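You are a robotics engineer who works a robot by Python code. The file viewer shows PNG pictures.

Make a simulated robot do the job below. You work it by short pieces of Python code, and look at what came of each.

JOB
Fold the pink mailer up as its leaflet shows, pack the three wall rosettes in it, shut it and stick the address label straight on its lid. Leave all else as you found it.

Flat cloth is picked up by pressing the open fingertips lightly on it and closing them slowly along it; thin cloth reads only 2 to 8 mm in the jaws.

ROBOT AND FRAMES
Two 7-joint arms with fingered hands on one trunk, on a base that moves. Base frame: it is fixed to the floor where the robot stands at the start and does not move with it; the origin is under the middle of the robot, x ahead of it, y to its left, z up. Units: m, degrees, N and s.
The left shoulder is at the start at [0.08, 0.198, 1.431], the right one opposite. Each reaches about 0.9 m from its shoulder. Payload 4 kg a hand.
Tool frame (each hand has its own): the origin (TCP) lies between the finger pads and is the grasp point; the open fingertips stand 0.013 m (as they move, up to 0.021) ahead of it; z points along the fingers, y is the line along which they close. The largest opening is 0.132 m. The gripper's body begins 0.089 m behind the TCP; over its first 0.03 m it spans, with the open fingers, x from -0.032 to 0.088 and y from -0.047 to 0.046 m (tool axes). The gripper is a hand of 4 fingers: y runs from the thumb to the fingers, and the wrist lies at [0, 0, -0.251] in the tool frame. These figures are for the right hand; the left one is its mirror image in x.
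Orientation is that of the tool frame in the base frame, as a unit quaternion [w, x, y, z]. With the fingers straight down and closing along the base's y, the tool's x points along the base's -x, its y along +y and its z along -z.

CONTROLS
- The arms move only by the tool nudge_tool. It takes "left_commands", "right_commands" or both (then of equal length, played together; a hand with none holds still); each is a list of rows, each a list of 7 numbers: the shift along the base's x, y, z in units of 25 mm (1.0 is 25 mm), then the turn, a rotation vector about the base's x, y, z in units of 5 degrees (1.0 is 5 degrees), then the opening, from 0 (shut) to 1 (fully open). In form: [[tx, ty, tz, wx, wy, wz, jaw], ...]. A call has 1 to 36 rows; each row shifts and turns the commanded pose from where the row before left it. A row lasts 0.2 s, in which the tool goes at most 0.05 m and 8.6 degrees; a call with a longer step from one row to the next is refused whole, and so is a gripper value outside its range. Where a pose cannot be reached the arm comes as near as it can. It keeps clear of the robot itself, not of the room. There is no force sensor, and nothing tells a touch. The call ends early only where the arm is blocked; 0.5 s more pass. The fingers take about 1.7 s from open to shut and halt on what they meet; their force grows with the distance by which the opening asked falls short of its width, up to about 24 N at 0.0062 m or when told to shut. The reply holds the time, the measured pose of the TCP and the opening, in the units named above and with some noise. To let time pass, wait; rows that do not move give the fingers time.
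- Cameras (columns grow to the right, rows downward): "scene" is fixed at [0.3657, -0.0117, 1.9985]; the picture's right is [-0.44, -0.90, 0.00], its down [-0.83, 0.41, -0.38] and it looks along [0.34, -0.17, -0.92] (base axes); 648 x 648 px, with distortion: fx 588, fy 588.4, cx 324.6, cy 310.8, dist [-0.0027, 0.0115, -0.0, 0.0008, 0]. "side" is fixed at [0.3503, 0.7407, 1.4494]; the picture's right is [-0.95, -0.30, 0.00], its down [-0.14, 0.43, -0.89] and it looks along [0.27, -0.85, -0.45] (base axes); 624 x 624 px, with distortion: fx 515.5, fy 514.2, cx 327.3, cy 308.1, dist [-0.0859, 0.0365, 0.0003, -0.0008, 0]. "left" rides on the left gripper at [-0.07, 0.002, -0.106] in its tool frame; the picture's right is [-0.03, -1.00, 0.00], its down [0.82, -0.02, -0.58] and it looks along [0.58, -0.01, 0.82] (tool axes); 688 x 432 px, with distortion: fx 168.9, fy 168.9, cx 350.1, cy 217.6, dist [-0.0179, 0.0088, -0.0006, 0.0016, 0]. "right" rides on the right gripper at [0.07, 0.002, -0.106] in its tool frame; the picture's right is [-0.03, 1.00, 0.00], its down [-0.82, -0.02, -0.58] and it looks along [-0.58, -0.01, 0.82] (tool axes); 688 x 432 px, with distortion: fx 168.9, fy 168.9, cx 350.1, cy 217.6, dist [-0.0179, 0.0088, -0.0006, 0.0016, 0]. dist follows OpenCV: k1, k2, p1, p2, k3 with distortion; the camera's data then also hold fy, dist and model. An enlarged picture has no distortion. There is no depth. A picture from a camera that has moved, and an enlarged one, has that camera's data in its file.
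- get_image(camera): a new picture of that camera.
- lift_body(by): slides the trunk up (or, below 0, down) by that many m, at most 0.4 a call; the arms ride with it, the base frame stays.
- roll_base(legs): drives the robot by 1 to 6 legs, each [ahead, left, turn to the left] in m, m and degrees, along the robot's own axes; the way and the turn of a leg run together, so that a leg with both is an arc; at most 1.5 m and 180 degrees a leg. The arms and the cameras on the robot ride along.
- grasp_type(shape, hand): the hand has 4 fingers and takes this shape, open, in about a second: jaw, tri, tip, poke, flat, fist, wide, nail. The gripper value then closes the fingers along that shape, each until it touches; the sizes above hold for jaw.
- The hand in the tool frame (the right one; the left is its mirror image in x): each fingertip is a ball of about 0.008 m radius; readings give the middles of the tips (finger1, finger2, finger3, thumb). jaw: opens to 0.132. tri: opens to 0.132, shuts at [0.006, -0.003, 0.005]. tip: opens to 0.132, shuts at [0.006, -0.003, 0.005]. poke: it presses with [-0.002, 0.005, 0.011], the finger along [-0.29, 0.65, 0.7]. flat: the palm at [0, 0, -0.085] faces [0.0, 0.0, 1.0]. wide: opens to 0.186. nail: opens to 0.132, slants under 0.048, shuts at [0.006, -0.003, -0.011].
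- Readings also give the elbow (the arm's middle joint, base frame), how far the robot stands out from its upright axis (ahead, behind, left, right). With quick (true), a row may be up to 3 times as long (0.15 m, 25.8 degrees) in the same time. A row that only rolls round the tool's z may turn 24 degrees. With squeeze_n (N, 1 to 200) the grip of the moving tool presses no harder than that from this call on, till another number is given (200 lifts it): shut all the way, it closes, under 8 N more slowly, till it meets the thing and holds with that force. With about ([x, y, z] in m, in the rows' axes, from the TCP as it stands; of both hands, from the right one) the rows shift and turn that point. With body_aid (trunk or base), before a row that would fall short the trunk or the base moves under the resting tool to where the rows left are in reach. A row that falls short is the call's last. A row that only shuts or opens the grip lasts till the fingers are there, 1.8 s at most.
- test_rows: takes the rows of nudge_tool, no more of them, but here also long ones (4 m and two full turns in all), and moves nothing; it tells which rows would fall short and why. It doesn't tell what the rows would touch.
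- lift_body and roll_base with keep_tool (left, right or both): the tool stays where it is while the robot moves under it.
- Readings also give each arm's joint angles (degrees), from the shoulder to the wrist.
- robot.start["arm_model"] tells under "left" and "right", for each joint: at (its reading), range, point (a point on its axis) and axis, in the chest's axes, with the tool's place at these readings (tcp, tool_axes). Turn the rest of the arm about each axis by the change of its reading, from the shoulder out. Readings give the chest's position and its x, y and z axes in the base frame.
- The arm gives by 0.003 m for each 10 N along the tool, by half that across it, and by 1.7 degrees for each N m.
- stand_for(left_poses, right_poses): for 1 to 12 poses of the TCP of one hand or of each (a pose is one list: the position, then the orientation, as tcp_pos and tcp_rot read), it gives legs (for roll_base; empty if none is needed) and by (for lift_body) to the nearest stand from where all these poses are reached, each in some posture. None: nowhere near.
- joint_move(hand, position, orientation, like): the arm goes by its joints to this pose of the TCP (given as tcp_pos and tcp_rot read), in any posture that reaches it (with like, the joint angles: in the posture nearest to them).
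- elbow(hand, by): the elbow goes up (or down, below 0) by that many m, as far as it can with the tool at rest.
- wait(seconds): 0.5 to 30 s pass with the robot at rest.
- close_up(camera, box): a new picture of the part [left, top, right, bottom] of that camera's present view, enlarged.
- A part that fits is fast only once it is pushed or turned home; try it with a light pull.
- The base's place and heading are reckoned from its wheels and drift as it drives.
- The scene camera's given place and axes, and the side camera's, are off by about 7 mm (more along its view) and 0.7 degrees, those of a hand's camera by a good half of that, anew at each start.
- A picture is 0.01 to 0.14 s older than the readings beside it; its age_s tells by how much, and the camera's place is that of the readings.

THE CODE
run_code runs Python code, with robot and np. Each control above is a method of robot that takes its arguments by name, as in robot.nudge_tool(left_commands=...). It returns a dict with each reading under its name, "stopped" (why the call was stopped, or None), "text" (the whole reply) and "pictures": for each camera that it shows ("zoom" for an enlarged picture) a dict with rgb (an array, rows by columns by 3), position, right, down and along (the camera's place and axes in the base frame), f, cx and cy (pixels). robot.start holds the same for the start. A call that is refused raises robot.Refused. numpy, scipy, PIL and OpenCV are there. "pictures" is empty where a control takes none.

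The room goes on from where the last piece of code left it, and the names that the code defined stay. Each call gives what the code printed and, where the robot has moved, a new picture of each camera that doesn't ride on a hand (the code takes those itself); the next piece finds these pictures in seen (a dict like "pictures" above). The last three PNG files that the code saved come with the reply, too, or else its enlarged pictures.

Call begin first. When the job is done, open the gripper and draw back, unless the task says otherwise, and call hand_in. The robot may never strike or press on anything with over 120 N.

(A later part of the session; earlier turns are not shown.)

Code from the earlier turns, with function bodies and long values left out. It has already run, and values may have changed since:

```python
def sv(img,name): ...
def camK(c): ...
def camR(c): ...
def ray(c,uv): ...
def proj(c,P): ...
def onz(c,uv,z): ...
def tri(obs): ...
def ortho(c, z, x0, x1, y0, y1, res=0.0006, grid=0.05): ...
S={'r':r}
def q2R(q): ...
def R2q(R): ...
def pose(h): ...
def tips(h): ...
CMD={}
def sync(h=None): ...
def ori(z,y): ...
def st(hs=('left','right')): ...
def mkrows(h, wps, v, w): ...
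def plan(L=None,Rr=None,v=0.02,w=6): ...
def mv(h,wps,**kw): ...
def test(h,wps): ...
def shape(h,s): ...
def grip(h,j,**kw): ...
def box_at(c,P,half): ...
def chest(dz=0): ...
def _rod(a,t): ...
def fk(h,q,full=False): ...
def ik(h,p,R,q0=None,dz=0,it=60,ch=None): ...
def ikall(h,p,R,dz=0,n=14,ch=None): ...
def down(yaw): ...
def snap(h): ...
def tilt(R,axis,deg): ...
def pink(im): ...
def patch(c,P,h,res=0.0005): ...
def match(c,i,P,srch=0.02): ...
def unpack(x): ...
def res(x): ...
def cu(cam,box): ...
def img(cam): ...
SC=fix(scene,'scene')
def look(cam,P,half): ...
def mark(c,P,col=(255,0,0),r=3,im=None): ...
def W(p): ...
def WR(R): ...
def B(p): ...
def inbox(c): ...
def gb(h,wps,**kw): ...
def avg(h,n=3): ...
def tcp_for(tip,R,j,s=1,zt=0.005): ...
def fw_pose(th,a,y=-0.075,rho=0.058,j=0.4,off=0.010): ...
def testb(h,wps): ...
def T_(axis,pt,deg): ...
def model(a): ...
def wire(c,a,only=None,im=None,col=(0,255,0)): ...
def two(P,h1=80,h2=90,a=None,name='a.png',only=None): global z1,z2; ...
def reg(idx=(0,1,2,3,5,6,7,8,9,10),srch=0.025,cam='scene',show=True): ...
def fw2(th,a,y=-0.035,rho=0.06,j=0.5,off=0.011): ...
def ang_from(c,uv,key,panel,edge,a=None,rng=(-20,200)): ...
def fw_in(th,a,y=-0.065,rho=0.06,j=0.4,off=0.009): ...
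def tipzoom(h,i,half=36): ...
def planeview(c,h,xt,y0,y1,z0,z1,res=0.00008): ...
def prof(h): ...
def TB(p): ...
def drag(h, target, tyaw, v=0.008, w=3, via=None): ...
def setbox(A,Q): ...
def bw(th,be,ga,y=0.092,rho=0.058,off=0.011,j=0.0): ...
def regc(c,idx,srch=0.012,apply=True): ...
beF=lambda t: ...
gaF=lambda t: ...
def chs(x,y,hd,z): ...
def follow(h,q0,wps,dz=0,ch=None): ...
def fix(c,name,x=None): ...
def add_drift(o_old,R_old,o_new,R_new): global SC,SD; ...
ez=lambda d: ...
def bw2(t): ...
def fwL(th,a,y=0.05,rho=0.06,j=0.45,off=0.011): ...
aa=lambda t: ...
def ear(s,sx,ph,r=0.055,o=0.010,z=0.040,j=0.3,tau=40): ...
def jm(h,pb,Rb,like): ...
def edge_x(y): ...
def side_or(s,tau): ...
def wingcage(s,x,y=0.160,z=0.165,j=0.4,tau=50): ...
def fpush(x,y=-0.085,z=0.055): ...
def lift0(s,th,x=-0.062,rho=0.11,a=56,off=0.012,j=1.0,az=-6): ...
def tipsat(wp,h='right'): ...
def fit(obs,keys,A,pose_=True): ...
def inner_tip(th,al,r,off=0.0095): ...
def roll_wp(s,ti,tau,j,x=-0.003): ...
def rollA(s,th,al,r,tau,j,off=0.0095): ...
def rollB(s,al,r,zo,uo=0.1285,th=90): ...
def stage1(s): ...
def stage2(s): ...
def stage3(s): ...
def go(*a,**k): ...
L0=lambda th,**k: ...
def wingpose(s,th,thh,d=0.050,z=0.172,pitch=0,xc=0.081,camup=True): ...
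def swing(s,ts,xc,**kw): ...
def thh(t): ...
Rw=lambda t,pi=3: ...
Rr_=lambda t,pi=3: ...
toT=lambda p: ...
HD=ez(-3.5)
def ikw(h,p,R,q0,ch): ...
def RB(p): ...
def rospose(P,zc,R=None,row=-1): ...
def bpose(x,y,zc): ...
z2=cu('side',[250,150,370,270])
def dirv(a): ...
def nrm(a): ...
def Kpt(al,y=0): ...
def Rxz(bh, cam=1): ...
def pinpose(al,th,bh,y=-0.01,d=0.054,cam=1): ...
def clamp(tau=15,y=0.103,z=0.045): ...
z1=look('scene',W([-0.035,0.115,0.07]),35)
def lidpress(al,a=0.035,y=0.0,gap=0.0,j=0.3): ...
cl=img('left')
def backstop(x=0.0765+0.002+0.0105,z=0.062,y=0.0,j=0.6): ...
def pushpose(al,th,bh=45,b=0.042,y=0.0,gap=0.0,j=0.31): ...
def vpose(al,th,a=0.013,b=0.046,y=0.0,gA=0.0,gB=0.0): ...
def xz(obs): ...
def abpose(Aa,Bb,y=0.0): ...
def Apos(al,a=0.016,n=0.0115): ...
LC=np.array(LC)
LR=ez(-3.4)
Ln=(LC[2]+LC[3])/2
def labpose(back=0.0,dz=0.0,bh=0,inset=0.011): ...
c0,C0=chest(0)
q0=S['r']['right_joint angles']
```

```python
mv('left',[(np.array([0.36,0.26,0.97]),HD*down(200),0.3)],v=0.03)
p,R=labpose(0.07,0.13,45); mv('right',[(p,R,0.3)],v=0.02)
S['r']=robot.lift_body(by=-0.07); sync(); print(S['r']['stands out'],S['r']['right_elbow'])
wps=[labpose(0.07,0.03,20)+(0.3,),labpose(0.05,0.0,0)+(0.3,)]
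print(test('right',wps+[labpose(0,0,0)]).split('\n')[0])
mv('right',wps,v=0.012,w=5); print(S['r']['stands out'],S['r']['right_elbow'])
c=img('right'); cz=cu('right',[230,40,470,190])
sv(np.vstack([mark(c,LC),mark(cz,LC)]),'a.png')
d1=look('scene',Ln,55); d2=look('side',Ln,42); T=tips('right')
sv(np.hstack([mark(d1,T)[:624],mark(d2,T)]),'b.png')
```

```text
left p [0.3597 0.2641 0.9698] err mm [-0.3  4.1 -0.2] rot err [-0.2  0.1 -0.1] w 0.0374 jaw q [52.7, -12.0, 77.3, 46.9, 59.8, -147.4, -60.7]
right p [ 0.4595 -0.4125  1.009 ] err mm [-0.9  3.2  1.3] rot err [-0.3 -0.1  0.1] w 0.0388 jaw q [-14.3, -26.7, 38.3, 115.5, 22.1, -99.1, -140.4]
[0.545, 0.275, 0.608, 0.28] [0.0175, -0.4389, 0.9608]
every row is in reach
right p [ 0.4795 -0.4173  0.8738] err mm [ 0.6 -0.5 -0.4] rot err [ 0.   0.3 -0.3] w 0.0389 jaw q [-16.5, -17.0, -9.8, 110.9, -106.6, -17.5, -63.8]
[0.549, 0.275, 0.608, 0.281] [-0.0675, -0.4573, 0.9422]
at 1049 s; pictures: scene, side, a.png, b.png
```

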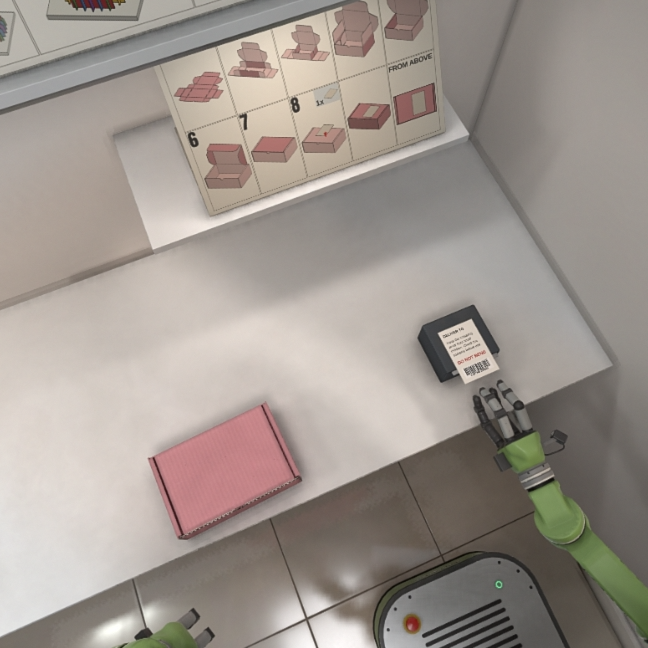

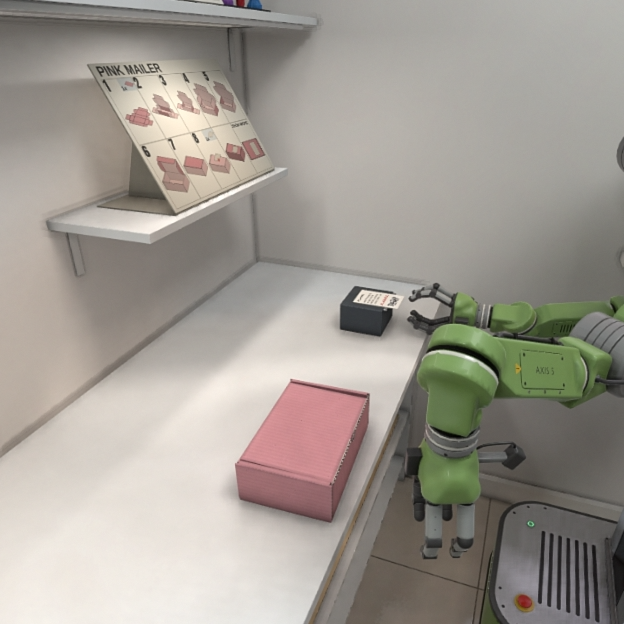

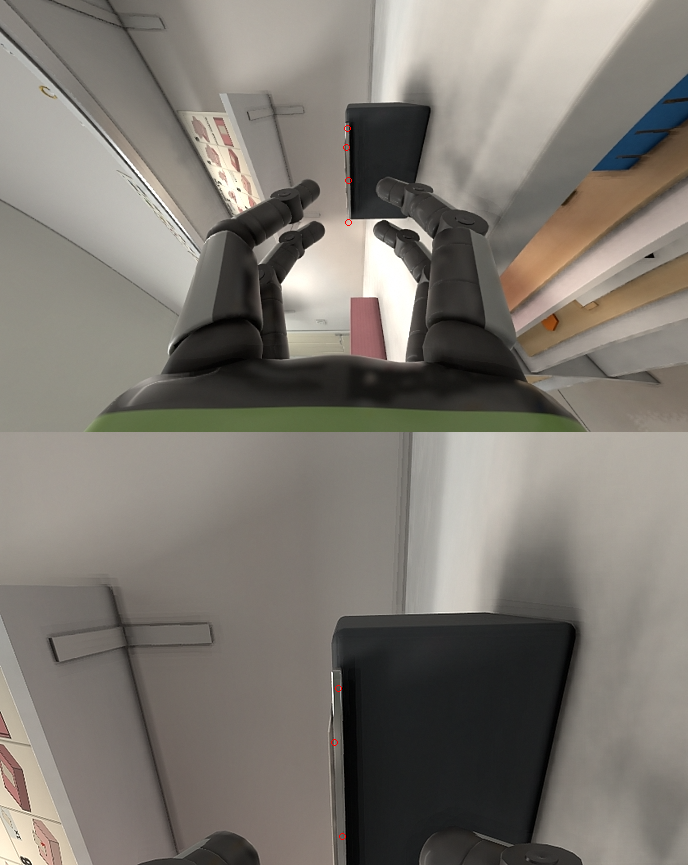

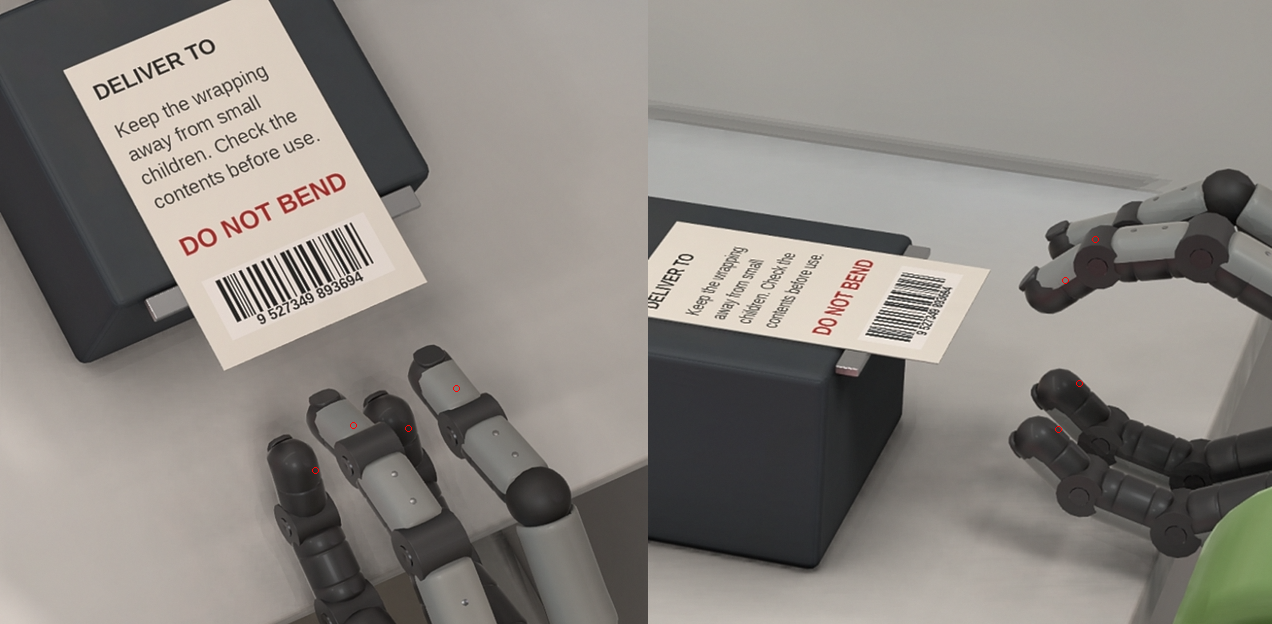

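```python
T=tips('right'); print(T.round(4))
r1=tri([(d1,(292,459)),(d2,(1035-648,438))]); r2=tri([(d1,(387,413)),(d2,(1056-648,389))]); print(r1,r2)
TL=tips('left'); print(TL.round(4))
mv('left',[(np.array([0.47,0.30,0.90]),HD*down(200),0.3)],v=0.02); TL=tips('left')
e1=look('scene',TL.mean(0),40); e2=look('side',TL.mean(0),50); sv(np.hstack([mark(e1,TL)[:624],mark(e2,TL)]),'a.png')
print(TL.round(4))
```

```text
[[ 0.4841 -0.4355  0.8459]
 [ 0.4861 -0.4     0.846 ]
 [ 0.4875 -0.3994  0.9019]
 [ 0.4831 -0.436   0.9005]]
(array([ 0.4931, -0.3959,  0.8439]), [0.0001, 0.0001]) (array([ 0.4919, -0.4326,  0.8442]), [0.0003, 0.0003])
[[0.3487 0.2333 0.8929]
 [0.3837 0.2425 0.8939]
 [0.3688 0.2961 0.8933]
 [0.3326 0.2849 0.893 ]]
left p [0.4702 0.3    0.9018] err mm [0.2 0.  1.8] rot err [-0.3  0.2 -0.2] w 0.0374 jaw q [46.5, 20.2, 55.7, 30.0, 50.4, -134.8, -63.9]
[[0.4598 0.2693 0.8957]
 [0.4948 0.2785 0.8965]
 [0.4798 0.3321 0.8959]
 [0.4437 0.3209 0.8958]]
at 1050 s; pictures: scene, side, a.png
```

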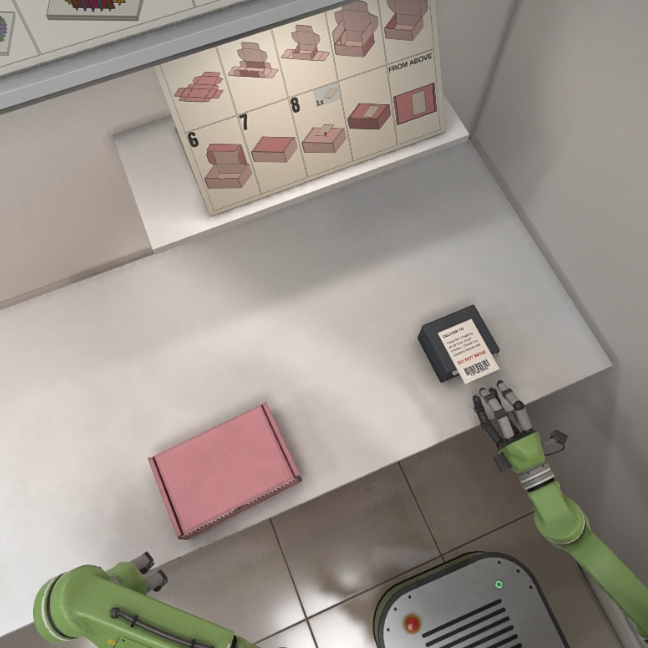

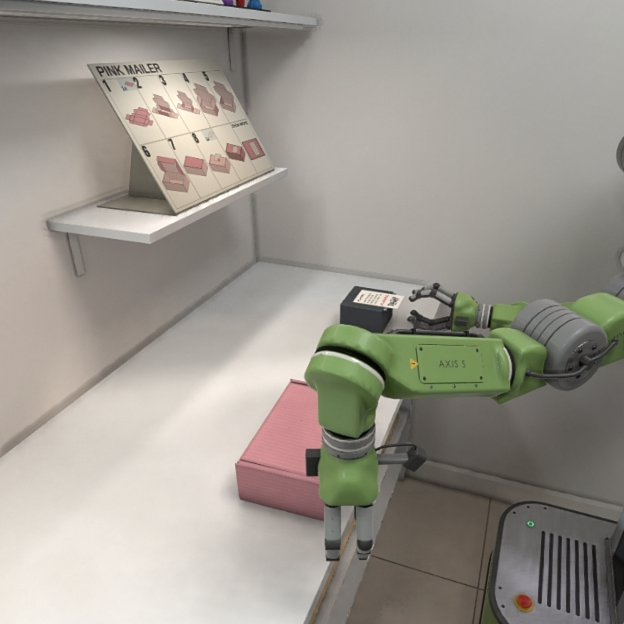

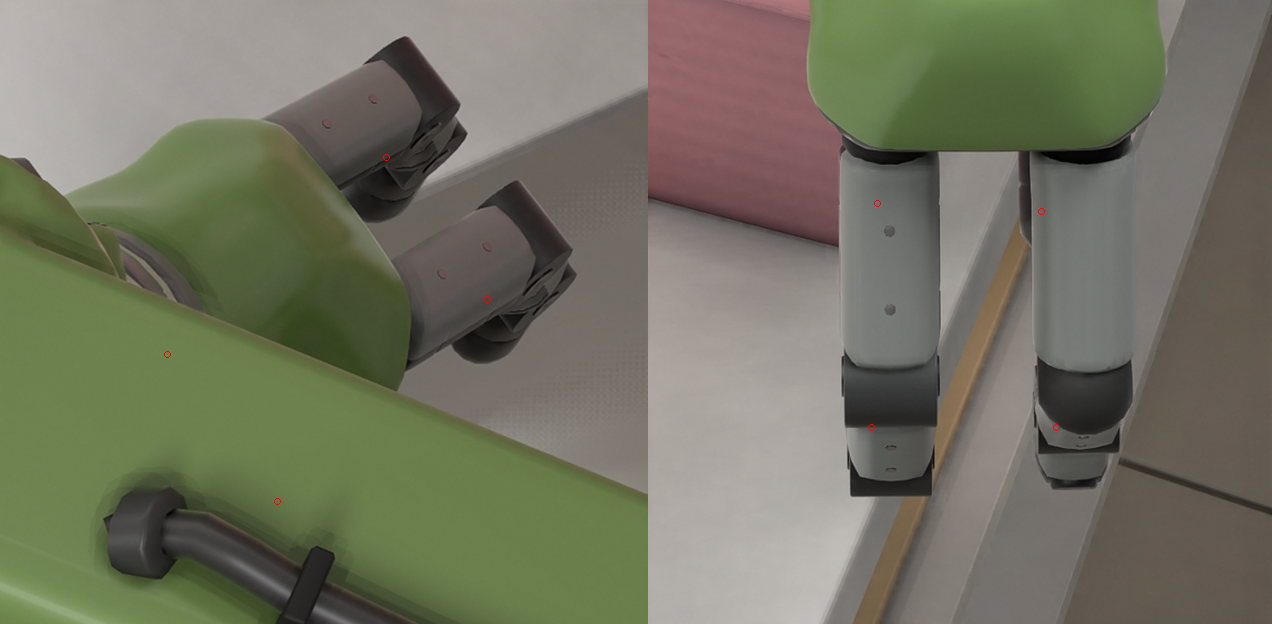

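```python
lr=(onz(e1,(378,185),0.896)+onz(e1,(484,328),0.896))/2; lb=(TL[0]+TL[1])/2
rr=(r1[0]+r2[0])/2; rb=(T[0]+T[1])/2
def redrift(real1,bel1,real2,bel2):
    global LC,Ln,LR
    a=lambda v:np.degrees(np.arctan2(v[1],v[0])); ang=a(bel2-bel1)-a(real2-real1); Rd=ez(ang)
    o_old=np.r_[real1[:2],0.8]; o_new=np.r_[bel1[:2],0.8]; print('drift',ang,o_new-o_old)
    add_drift(o_old,ez(0),o_new,Rd); LC=Rd.apply(LC-o_old)+o_new; Ln=(LC[2]+LC[3])/2; LR=Rd*LR
redrift(rr,rb,lr,lb); print(LC.round(4),np.degrees(LR.as_rotvec()))
mv('left',[(np.array([0.36,0.30,0.95]),HD*down(200),0.3)],v=0.02)
mv('right',[labpose(0.025,0.001,0)+(0.22,),labpose(0.0,0.001,0)+(0.22,)],v=0.006)
c=img('right'); cz=cu('right',[250,120,450,290])
sv(mark(cz,LC),'a.png')
d1=look('scene',Ln,40); d2=look('side',Ln,32); T=tips('right')
sv(np.hstack([mark(d1,T)[:624],mark(d2,T)]),'b.png')
```

```text
drift -0.9844484210928783 [-0.0074 -0.0035  0.    ]
[[ 0.6319 -0.3946  0.8742]
 [ 0.6259 -0.47    0.8745]
 [ 0.5127 -0.4614  0.874 ]
 [ 0.518  -0.3855  0.8744]] [ 0.      0.     -4.3844]
left p [0.361  0.2996 0.9505] err mm [ 1.  -0.4  0.5] rot err [ 0.  -0.1 -0.2] w 0.0374 jaw q [55.6, -3.2, 84.6, 32.6, 62.8, -151.0, -60.6]
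right p [ 0.5217 -0.4256  0.876 ] err mm [ 0.4 -1.7  0.8] rot err [-0.1  0.2  0.4] w 0.0295 jaw q [-13.5, -10.9, -8.3, 105.3, -103.5, -14.1, -69.0]
at 1054 s; pictures: scene, side, a.png, b.png
```

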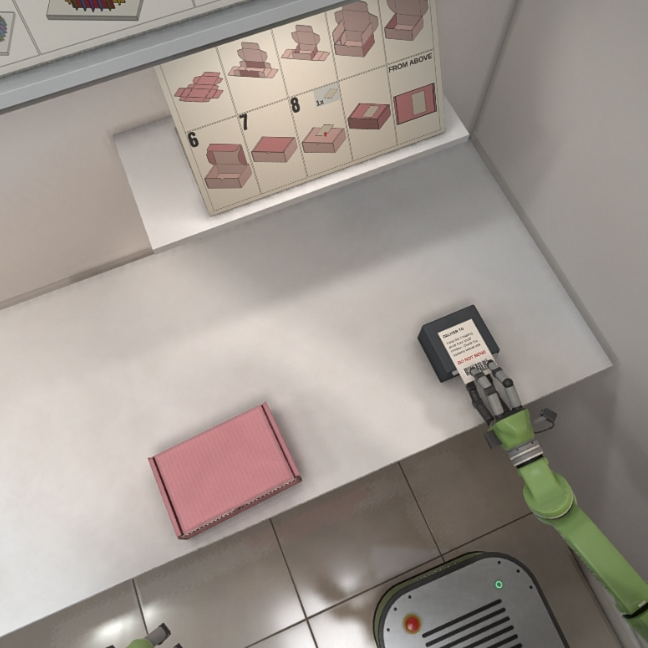

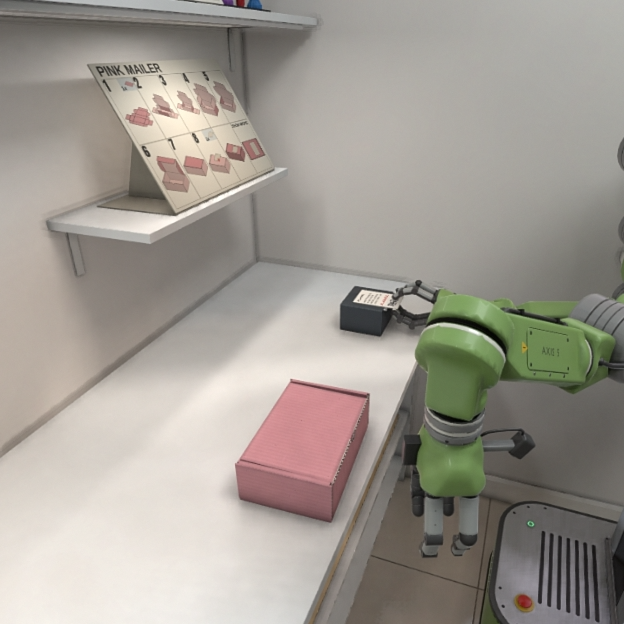

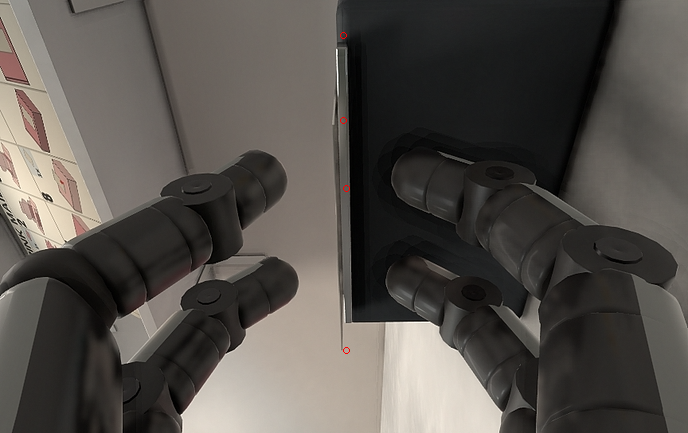

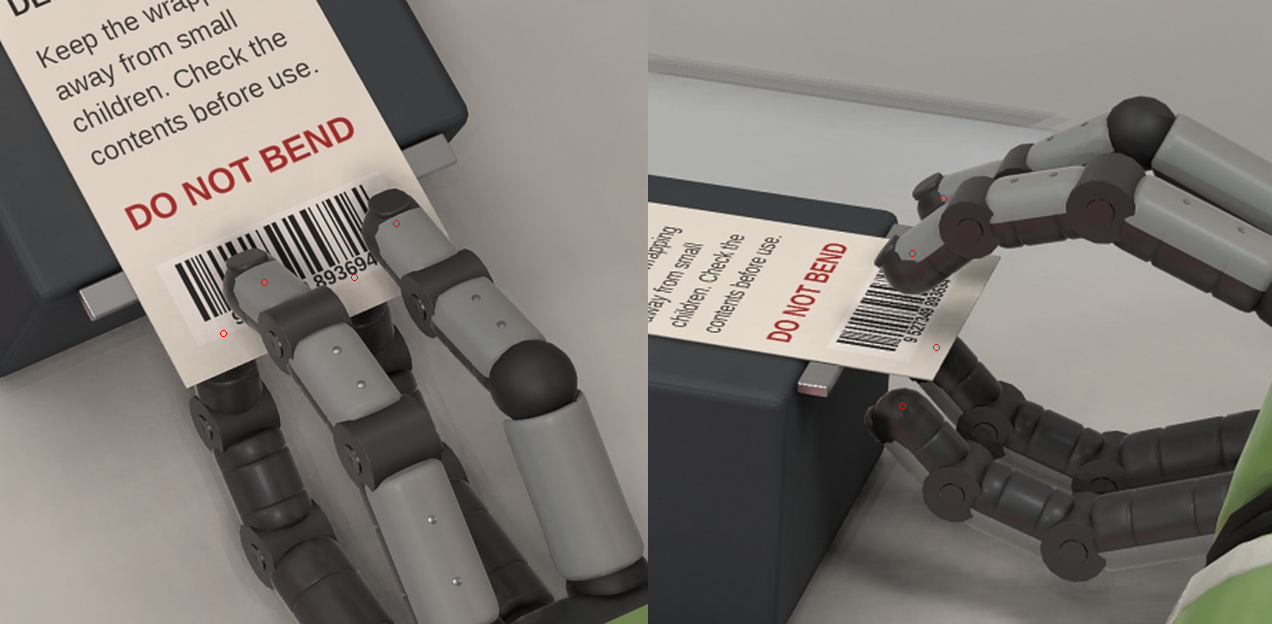

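```python
mv('right',[labpose(0.002,0.0005,0)+(0.1,)],v=0.003)
grip('right',0.0,squeeze_n=15); print(S['r']['right_fingertips'])
d2a=look('side',LC.mean(0),42)
mv('right',[labpose(0.004,0.008,0)+(None,)],v=0.0015)
d1=look('scene',LC.mean(0),55); d2=look('side',LC.mean(0),42)
sv(np.hstack([d2a['rgb'],d2['rgb']]),'b.png'); cz=cu('right',[250,120,450,290]); sv(cz['rgb'],'a.png')
```

```text
right p [ 0.5209 -0.4236  0.875 ] err mm [1.5 0.2 0.3] rot err [-0.1  0.2  0.1] w 0.0197 jaw q [-13.6, -11.2, -8.4, 105.5, -103.8, -14.3, -68.6]
right p [ 0.5213 -0.4235  0.8751] err mm [1.9 0.3 0.4] rot err [0.  0.3 0.3] w 0.0001 jaw q [-13.6, -11.1, -8.4, 105.5, -103.8, -14.2, -68.7]
[[0.0183, 0.0052, 0.0045], [-0.0183, 0.0058, 0.0062], [-0.0177, -0.007, 0.0054], [0.0181, -0.0071, 0.0049]]
right p [ 0.5174 -0.4251  0.8814] err mm [ 0.  -1.5 -0.8] rot err [-0.   0.3  0.2] w 0.0001 jaw q [-13.7, -12.4, -7.2, 106.8, -98.1, -14.1, -74.6]
at 1058 s; pictures: scene, side, b.png, a.png
```

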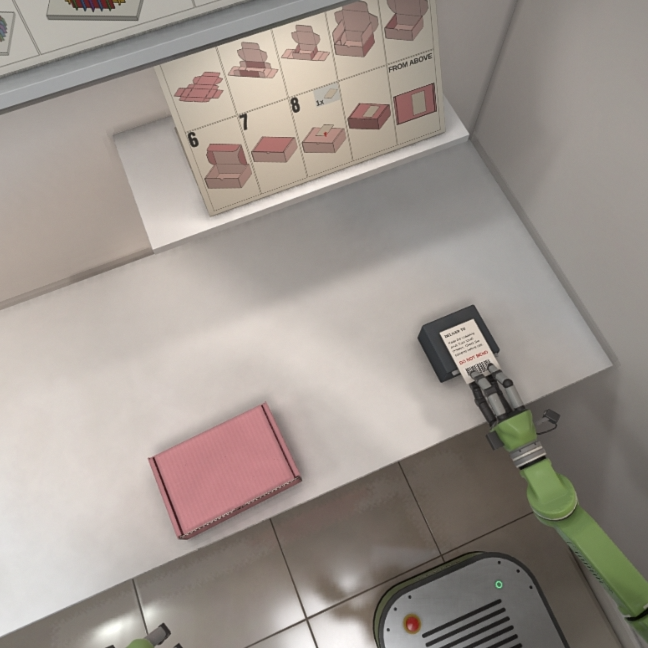

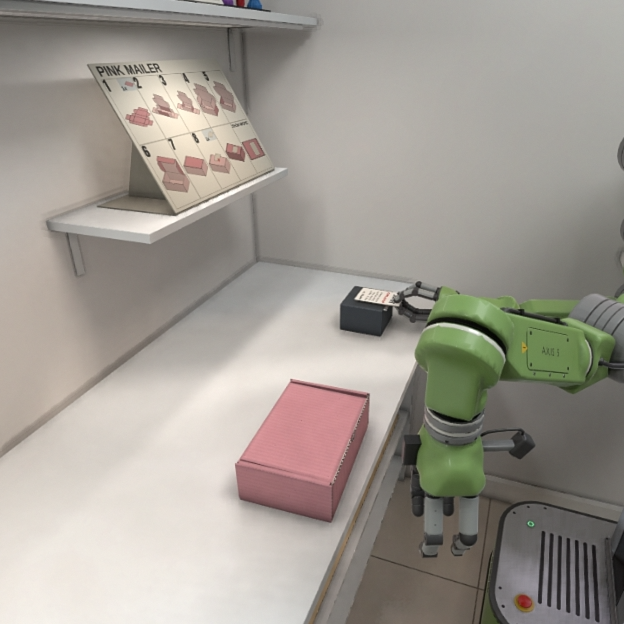

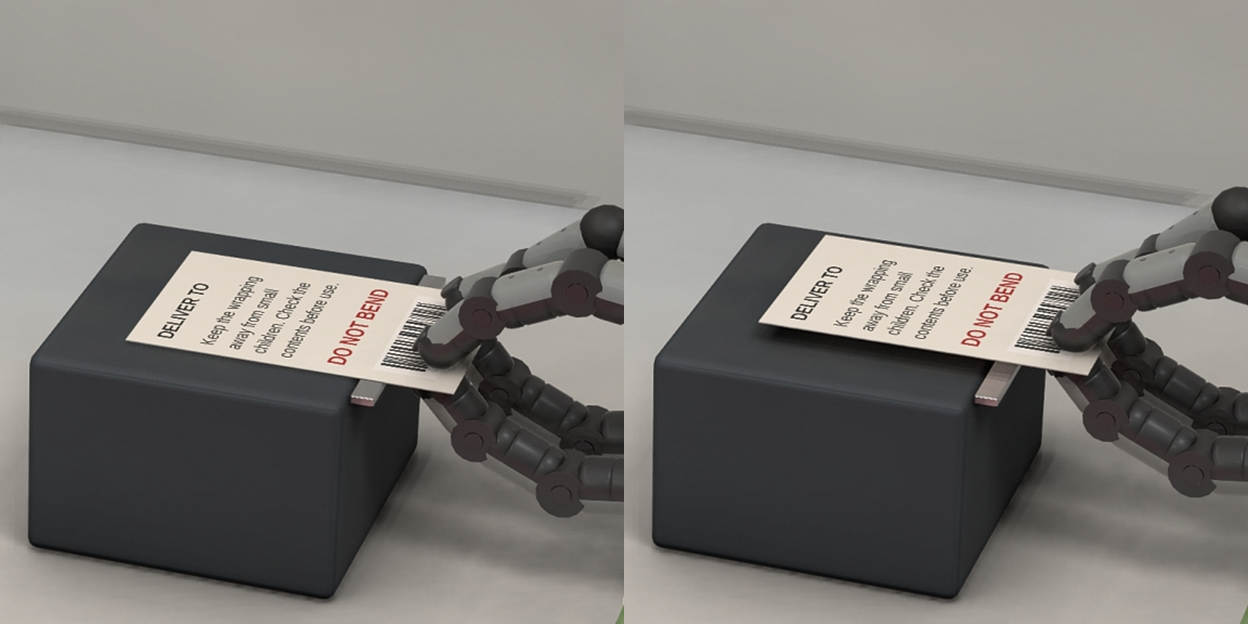

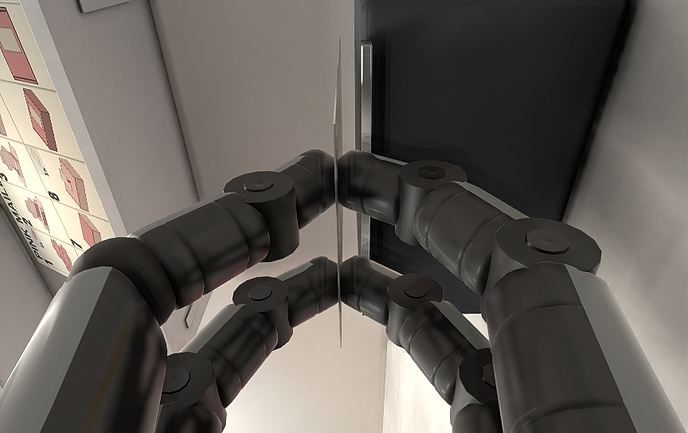

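```python
mv('right',[labpose(0.02,0.04,0)+(None,),labpose(0.07,0.085,10)+(None,)],v=0.01,w=3)
mv('left',[(np.array([0.40,0.16,0.95]),HD*down(190),0.3)],v=0.025)
S['r']=robot.lift_body(by=0.06); sync()
S['r']=robot.roll_base(legs=[[0,0.36,0],[0.10,0,0]]); sync(); print(S['r']['stopped'],S['r']['robot x, y, heading'],S['r']['chest position']); st()
print(B(CMD['right'][0]),B(CMD['left'][0]))
sv(img('right')['rgb'],'a.png')
```

```text
right p [ 0.452  -0.4193  0.9604] err mm [ 0.4 -0.7  0.3] rot err [-0.2  0.2 -0. ] w 0.0001 jaw q [-18.4, -36.7, 18.6, 123.2, -25.8, -35.1, -137.1]
left p [0.4009 0.1586 0.949 ] err mm [ 0.9 -1.4 -1. ] rot err [-0.  -0.  -0.1] w 0.0374 jaw q [37.5, -22.7, 96.2, 44.2, 72.2, -161.8, -42.8]
None [0.0961, 0.1197, -5.9] [0.1031, 0.1164, 1.3192]
left p [0.5374 0.51   1.0085] err mm [0. 0. 0.] rot err [0. 0. 0.] w 0.0374 jaw q [37.7, -22.4, 95.3, 45.1, 74.5, -164.0, -40.8]
right p [ 0.588  -0.0691  1.0195] err mm [0. 0. 0.] rot err [0. 0. 0.] w 0.0001 jaw q [-18.3, -37.2, 19.7, 123.6, -24.3, -36.0, -138.0]
[ 0.0015 -0.1604  0.2195] [-0.0629  0.4174  0.2085]
at 1067 s; pictures: scene, side, a.png
```

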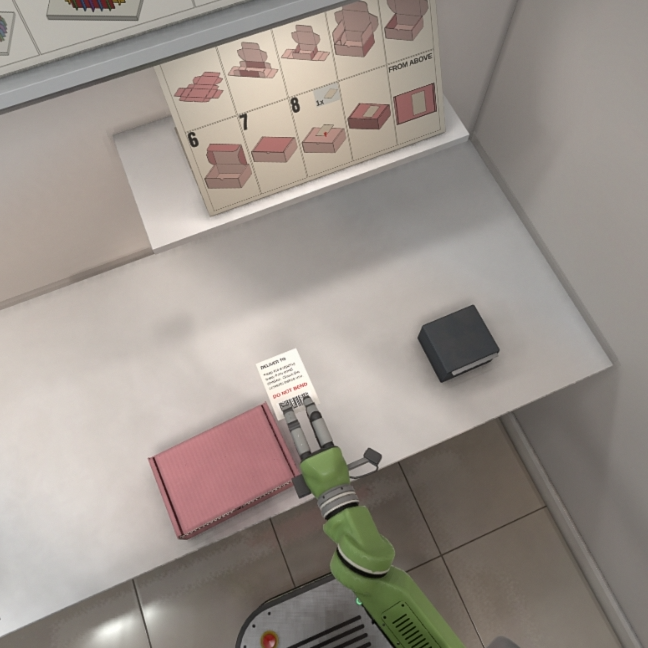

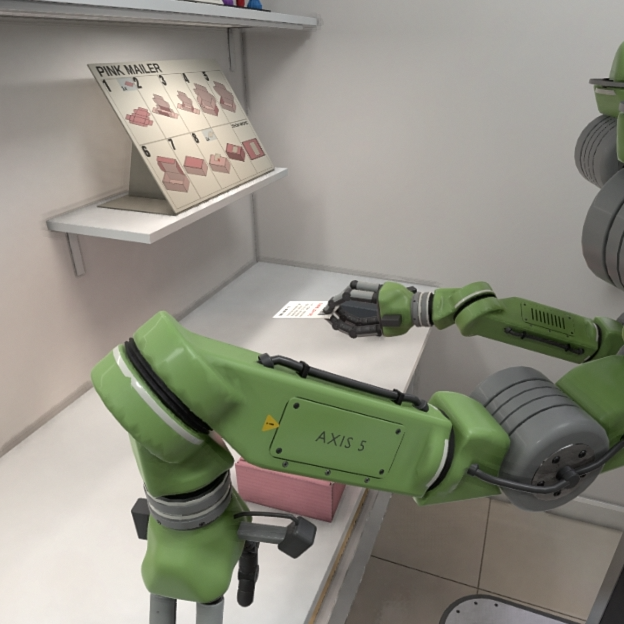

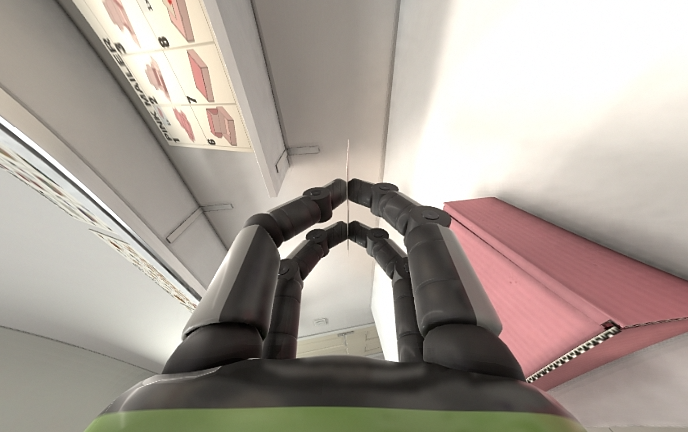

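```python
p,R=clamp(15,y=0.23,z=0.075)
wps=[([0.0,0.30,0.16],side_or(1,35),0.7),(p+[0.0,0,0],R,0.7)]
print(testb('left',wps)); gb('left',wps,v=0.02,w=7)
def lpose(pin,bh,yaw=0.0):
    R=ez(yaw)*Rxz(bh); return (np.array(pin)-R.apply([0,0,0.005]),R,None)
wps=[lpose([-0.03,-0.08,0.17],15),lpose([-0.0425,-0.020,0.128],15)]
print(testb('right',wps)); gb('right',wps,v=0.012,w=4)
two([0.0,0.0,0.085],80,85,None,'c.png')
cl=cu('left',[230,20,470,170]); sv(cl['rgb'],'a.png')
```

```text
every row is in reach
left p [0.5953 0.3105 0.8712] err mm [-0.3 -1.  -1.2] rot err [-0.1  0.1 -0.1] w 0.0884 jaw q [37.9, 15.5, 43.0, 7.9, 120.9, -147.7, 26.0]
every row is in reach
right p [0.5404 0.0729 0.9295] err mm [-2.1  0.5  0.2] rot err [ 0.2 -0.4 -0. ] w 0.0001 jaw q [-56.2, -32.2, 20.0, 107.3, -50.7, -64.0, -89.8]
at 1076 s; pictures: scene, side, c.png, a.png
```

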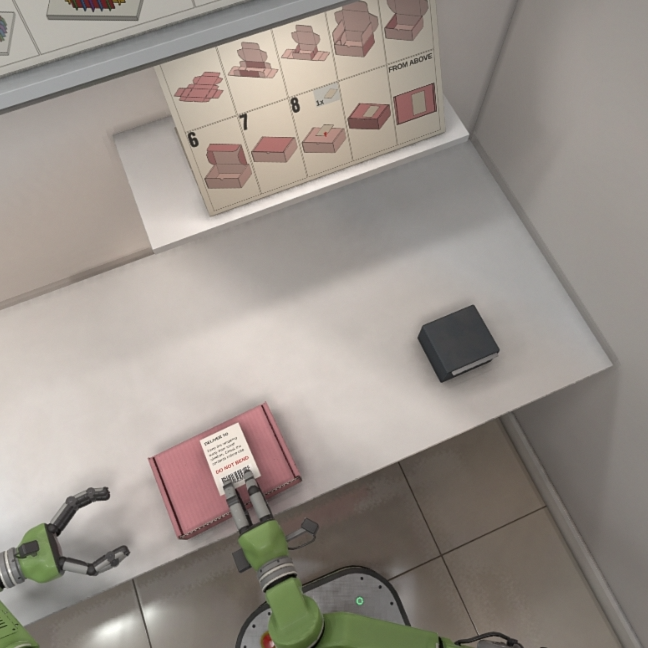

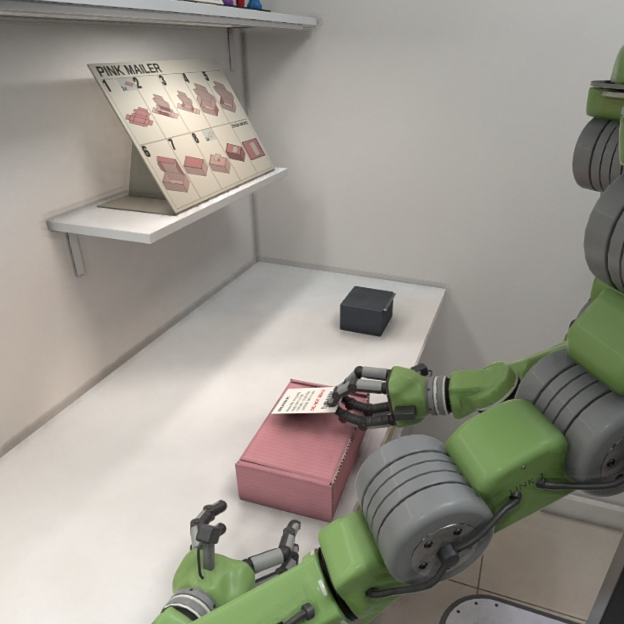

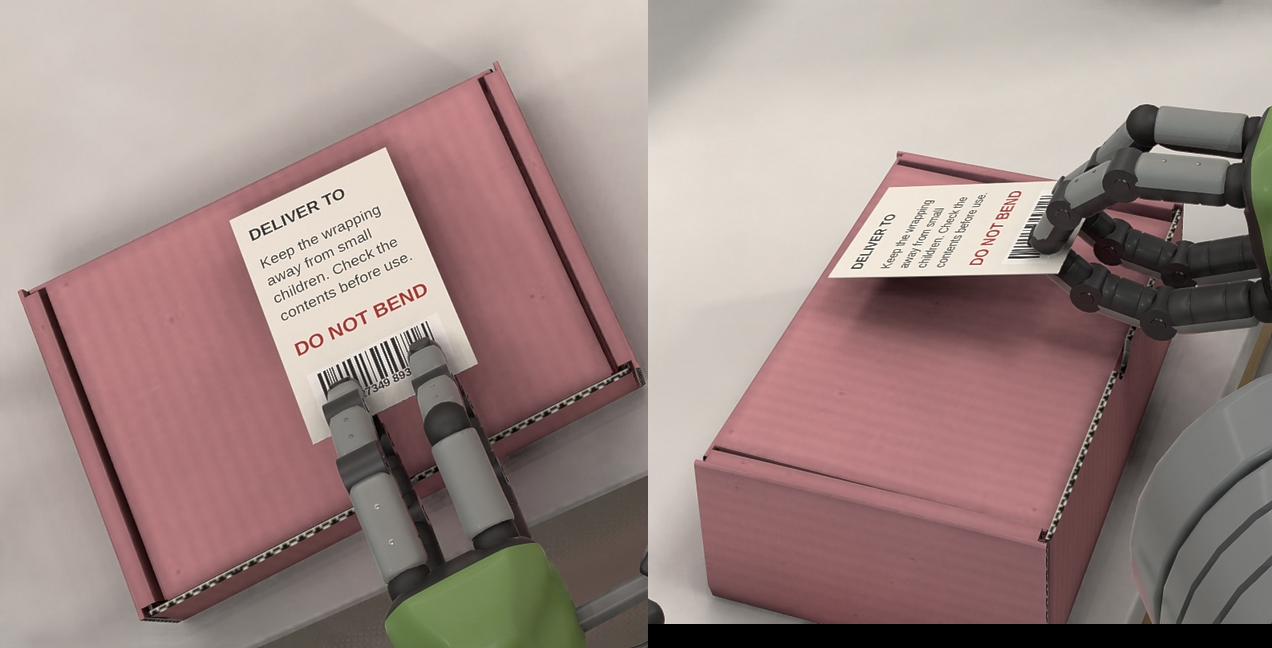

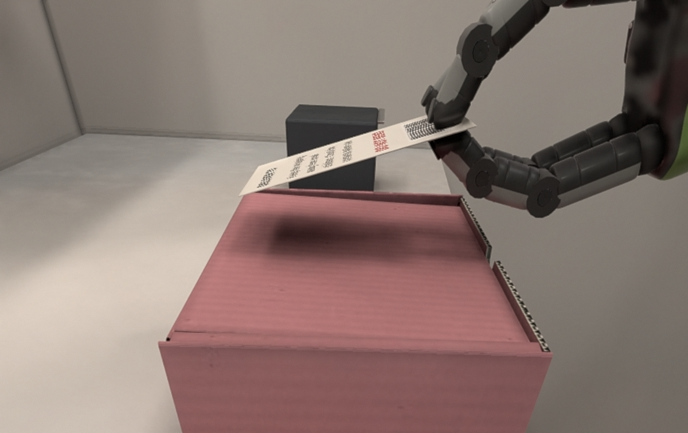

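```python
def T2(a,b): 
    p,r=tri([(z1,a),(z2,(b[0]-648,b[1]))]); return B(p)
bl,br,fl,fr=T2((18,291),(694,461)),T2((497,62),(899,152)),T2((141,619),(1047,543)),T2((640,364),(1181,205))
print('rim',np.array([bl,br,fl,fr]).round(4)); cen=(bl+br+fl+fr)/4
wv=(bl+fl-br-fr)/2; uv=(bl+br-fl-fr)/2; print('centre',cen,'yaw',np.degrees(np.arctan2(-wv[0],wv[1])),np.degrees(np.arctan2(uv[1],uv[0])))
L1,L2=T2((230,220),(828,277)),T2((387,148),(887,187)); print('far',L1,L2,(L1+L2)/2,'yaw',np.degrees(np.arctan2(-(L1-L2)[0],(L1-L2)[1])))
zn=(L1[2]+L2[2])/2+0.114*np.sin(np.radians(15))
L4,L3=B(onz(z1,(313,444),0.8+zn)),B(onz(z1,(478,364),0.8+zn)); u=(L1+L2-L3-L4)/2; print('near',L4,L3,'len',np.linalg.norm(u),'yaw',np.degrees(np.arctan2(u[1],u[0])),np.degrees(np.arctan2(-(L4-L3)[0],(L4-L3)[1])))
print('pinch',B(tips('right').mean(0)))
print('lid',T2((40,288),(711,449)),T2((478,80),(900,165)))
```

```text
rim [[ 0.0778  0.1194  0.0803]
 [ 0.0779 -0.1191  0.0786]
 [-0.0777  0.1187  0.081 ]
 [-0.076  -0.1204  0.0769]]
centre [ 0.0005 -0.0003  0.0792] yaw 0.22416328698539034 0.37307730174846143
far [0.0585 0.0182 0.105 ] [ 0.0584 -0.0575  0.1026] [ 0.0585 -0.0197  0.1038] yaw -0.014670028217940055
near [-0.0517  0.018   0.1333] [-0.0526 -0.0577  0.1333] len 0.11446558282005136 yaw 0.0852173093588337 -0.6934225731943128
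pinch [-0.0446 -0.0194  0.1292]
lid [0.0747 0.1101 0.0795] [ 0.0734 -0.1077  0.0791]
at 1076 s; pictures: none, as the robot has not moved
```

```python
def arcpin(psi,dz=0.0,dx=0.0,dy=0.0):
    return [-0.0425-0.0015+0.0995-0.103*np.cos(np.radians(psi))+dx,-0.0205+dy,0.128-0.025+0.103*(np.sin(np.radians(psi))-np.sin(np.radians(15)))+dz]
gb('right',[lpose(arcpin(22,0.012),22,0.3),lpose(arcpin(22,0.003),22,0.3)],v=0.003,w=2)
two([0.0,-0.02,0.085],55,60,None,'c.png')
cl=cu('left',[270,40,430,140]); sv(cl['rgb'],'a.png')
```

```text
right p [0.5445 0.0726 0.92  ] err mm [-0.7  0.8  0.2] rot err [ 0.2 -0.  -0.2] w 0.0001 jaw q [-53.5, -32.7, 23.6, 107.9, -38.3, -66.5, -99.1]
at 1078 s; pictures: scene, side, c.png, a.png
```

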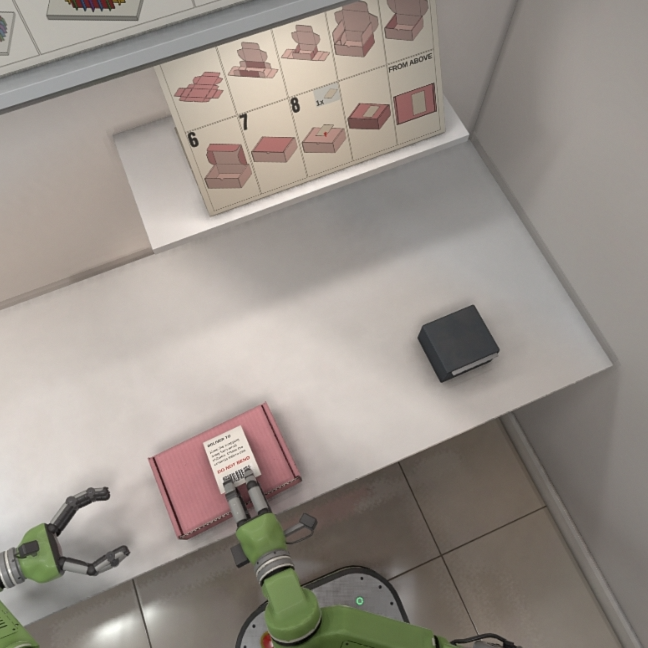

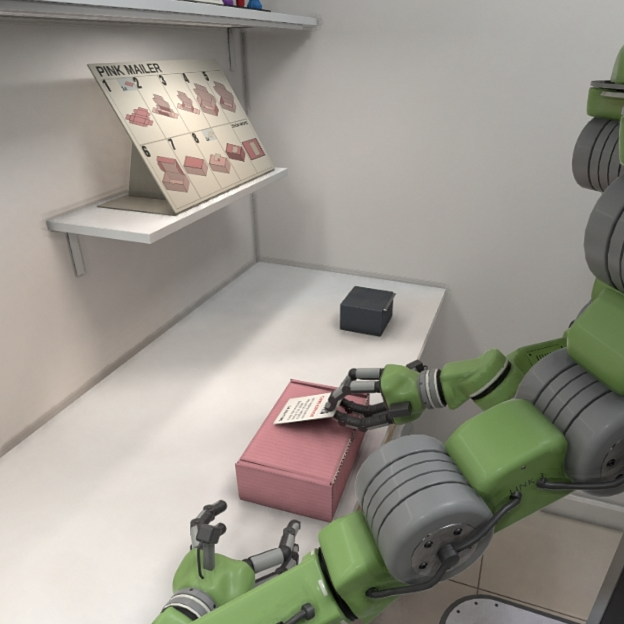

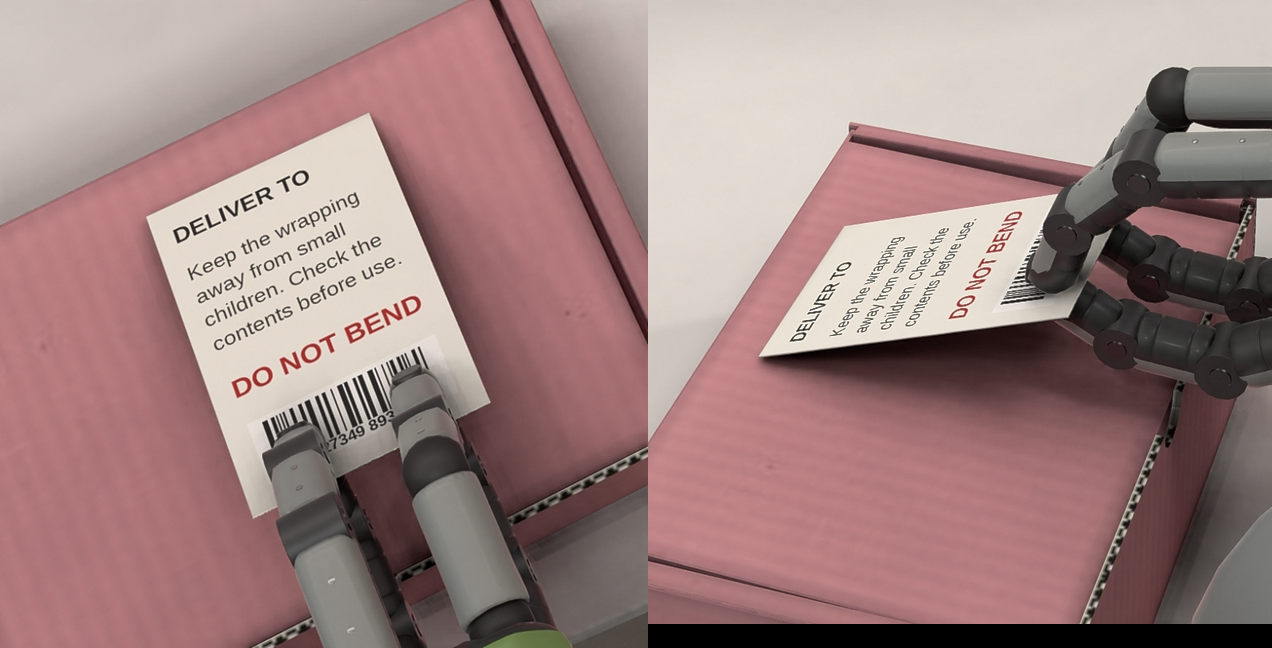

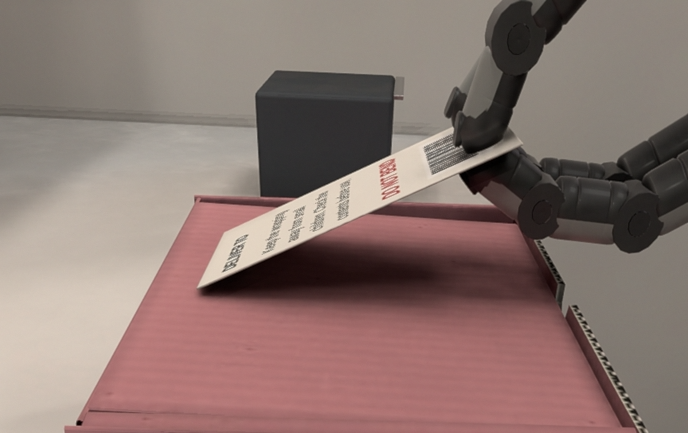

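```python
L1,L2=T2((147,216),(759,356)),T2((370,113),(845,225)); print('far',L1,L2,(L1+L2)/2,'yaw',np.degrees(np.arctan2(-(L1-L2)[0],(L1-L2)[1])))
zn=(L1[2]+L2[2])/2+0.114*np.sin(np.radians(22))
L4,L3=B(onz(z1,(253,517),0.8+zn)),B(onz(z1,(491,405),0.8+zn)); u=(L1+L2-L3-L4)/2; print('near',L4,L3,'len',np.linalg.norm(u),'yaw',np.degrees(np.arctan2(u[1],u[0])))
e1_,e2_=B(onz(z1,(0,225),0.8795)),B(onz(z1,(468,2),0.8795)); print('lid back edge',e1_,e2_,np.degrees(np.arctan2(-(e1_-e2_)[0],(e1_-e2_)[1])))
dx_=0.0570-(L1[0]+L2[0])/2; dy_=-0.0203-(L1[1]+L2[1])/2; print(dx_,dy_)
```

```text
far [0.0575 0.0172 0.082 ] [ 0.0568 -0.0585  0.0804] [ 0.0572 -0.0207  0.0812] yaw -0.551310379874598
near [-0.0479  0.0169  0.1239] [-0.0497 -0.0586  0.1239] len 0.11428810417220302 yaw 0.0728514124988758
lid back edge [0.0761 0.0601 0.0795] [ 0.0759 -0.101   0.0795] -0.08038769001280531
-0.0001696800239602489 0.0003897137947173543
at 1078 s; pictures: none, as the robot has not moved
```

```python
gb('right',[lpose(arcpin(22,0.0),23,0.4),lpose(arcpin(19.5,0.0),31,0.4),lpose(arcpin(16.5,0.0),39,0.4)],v=0.002,w=2)
two([0.0,-0.02,0.085],55,60,None,'c.png')
cl=cu('left',[270,40,430,140]); sv(cl['rgb'],'a.png')
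```

```text
right p [0.5411 0.0716 0.9101] err mm [-1.6 -0.3  1.4] rot err [ 0.  -0.1 -0.2] w 0.0001 jaw q [-47.4, -32.2, 32.5, 107.9, -10.7, -82.2, -113.2]
at 1080 s; pictures: scene, side, c.png, a.png
```

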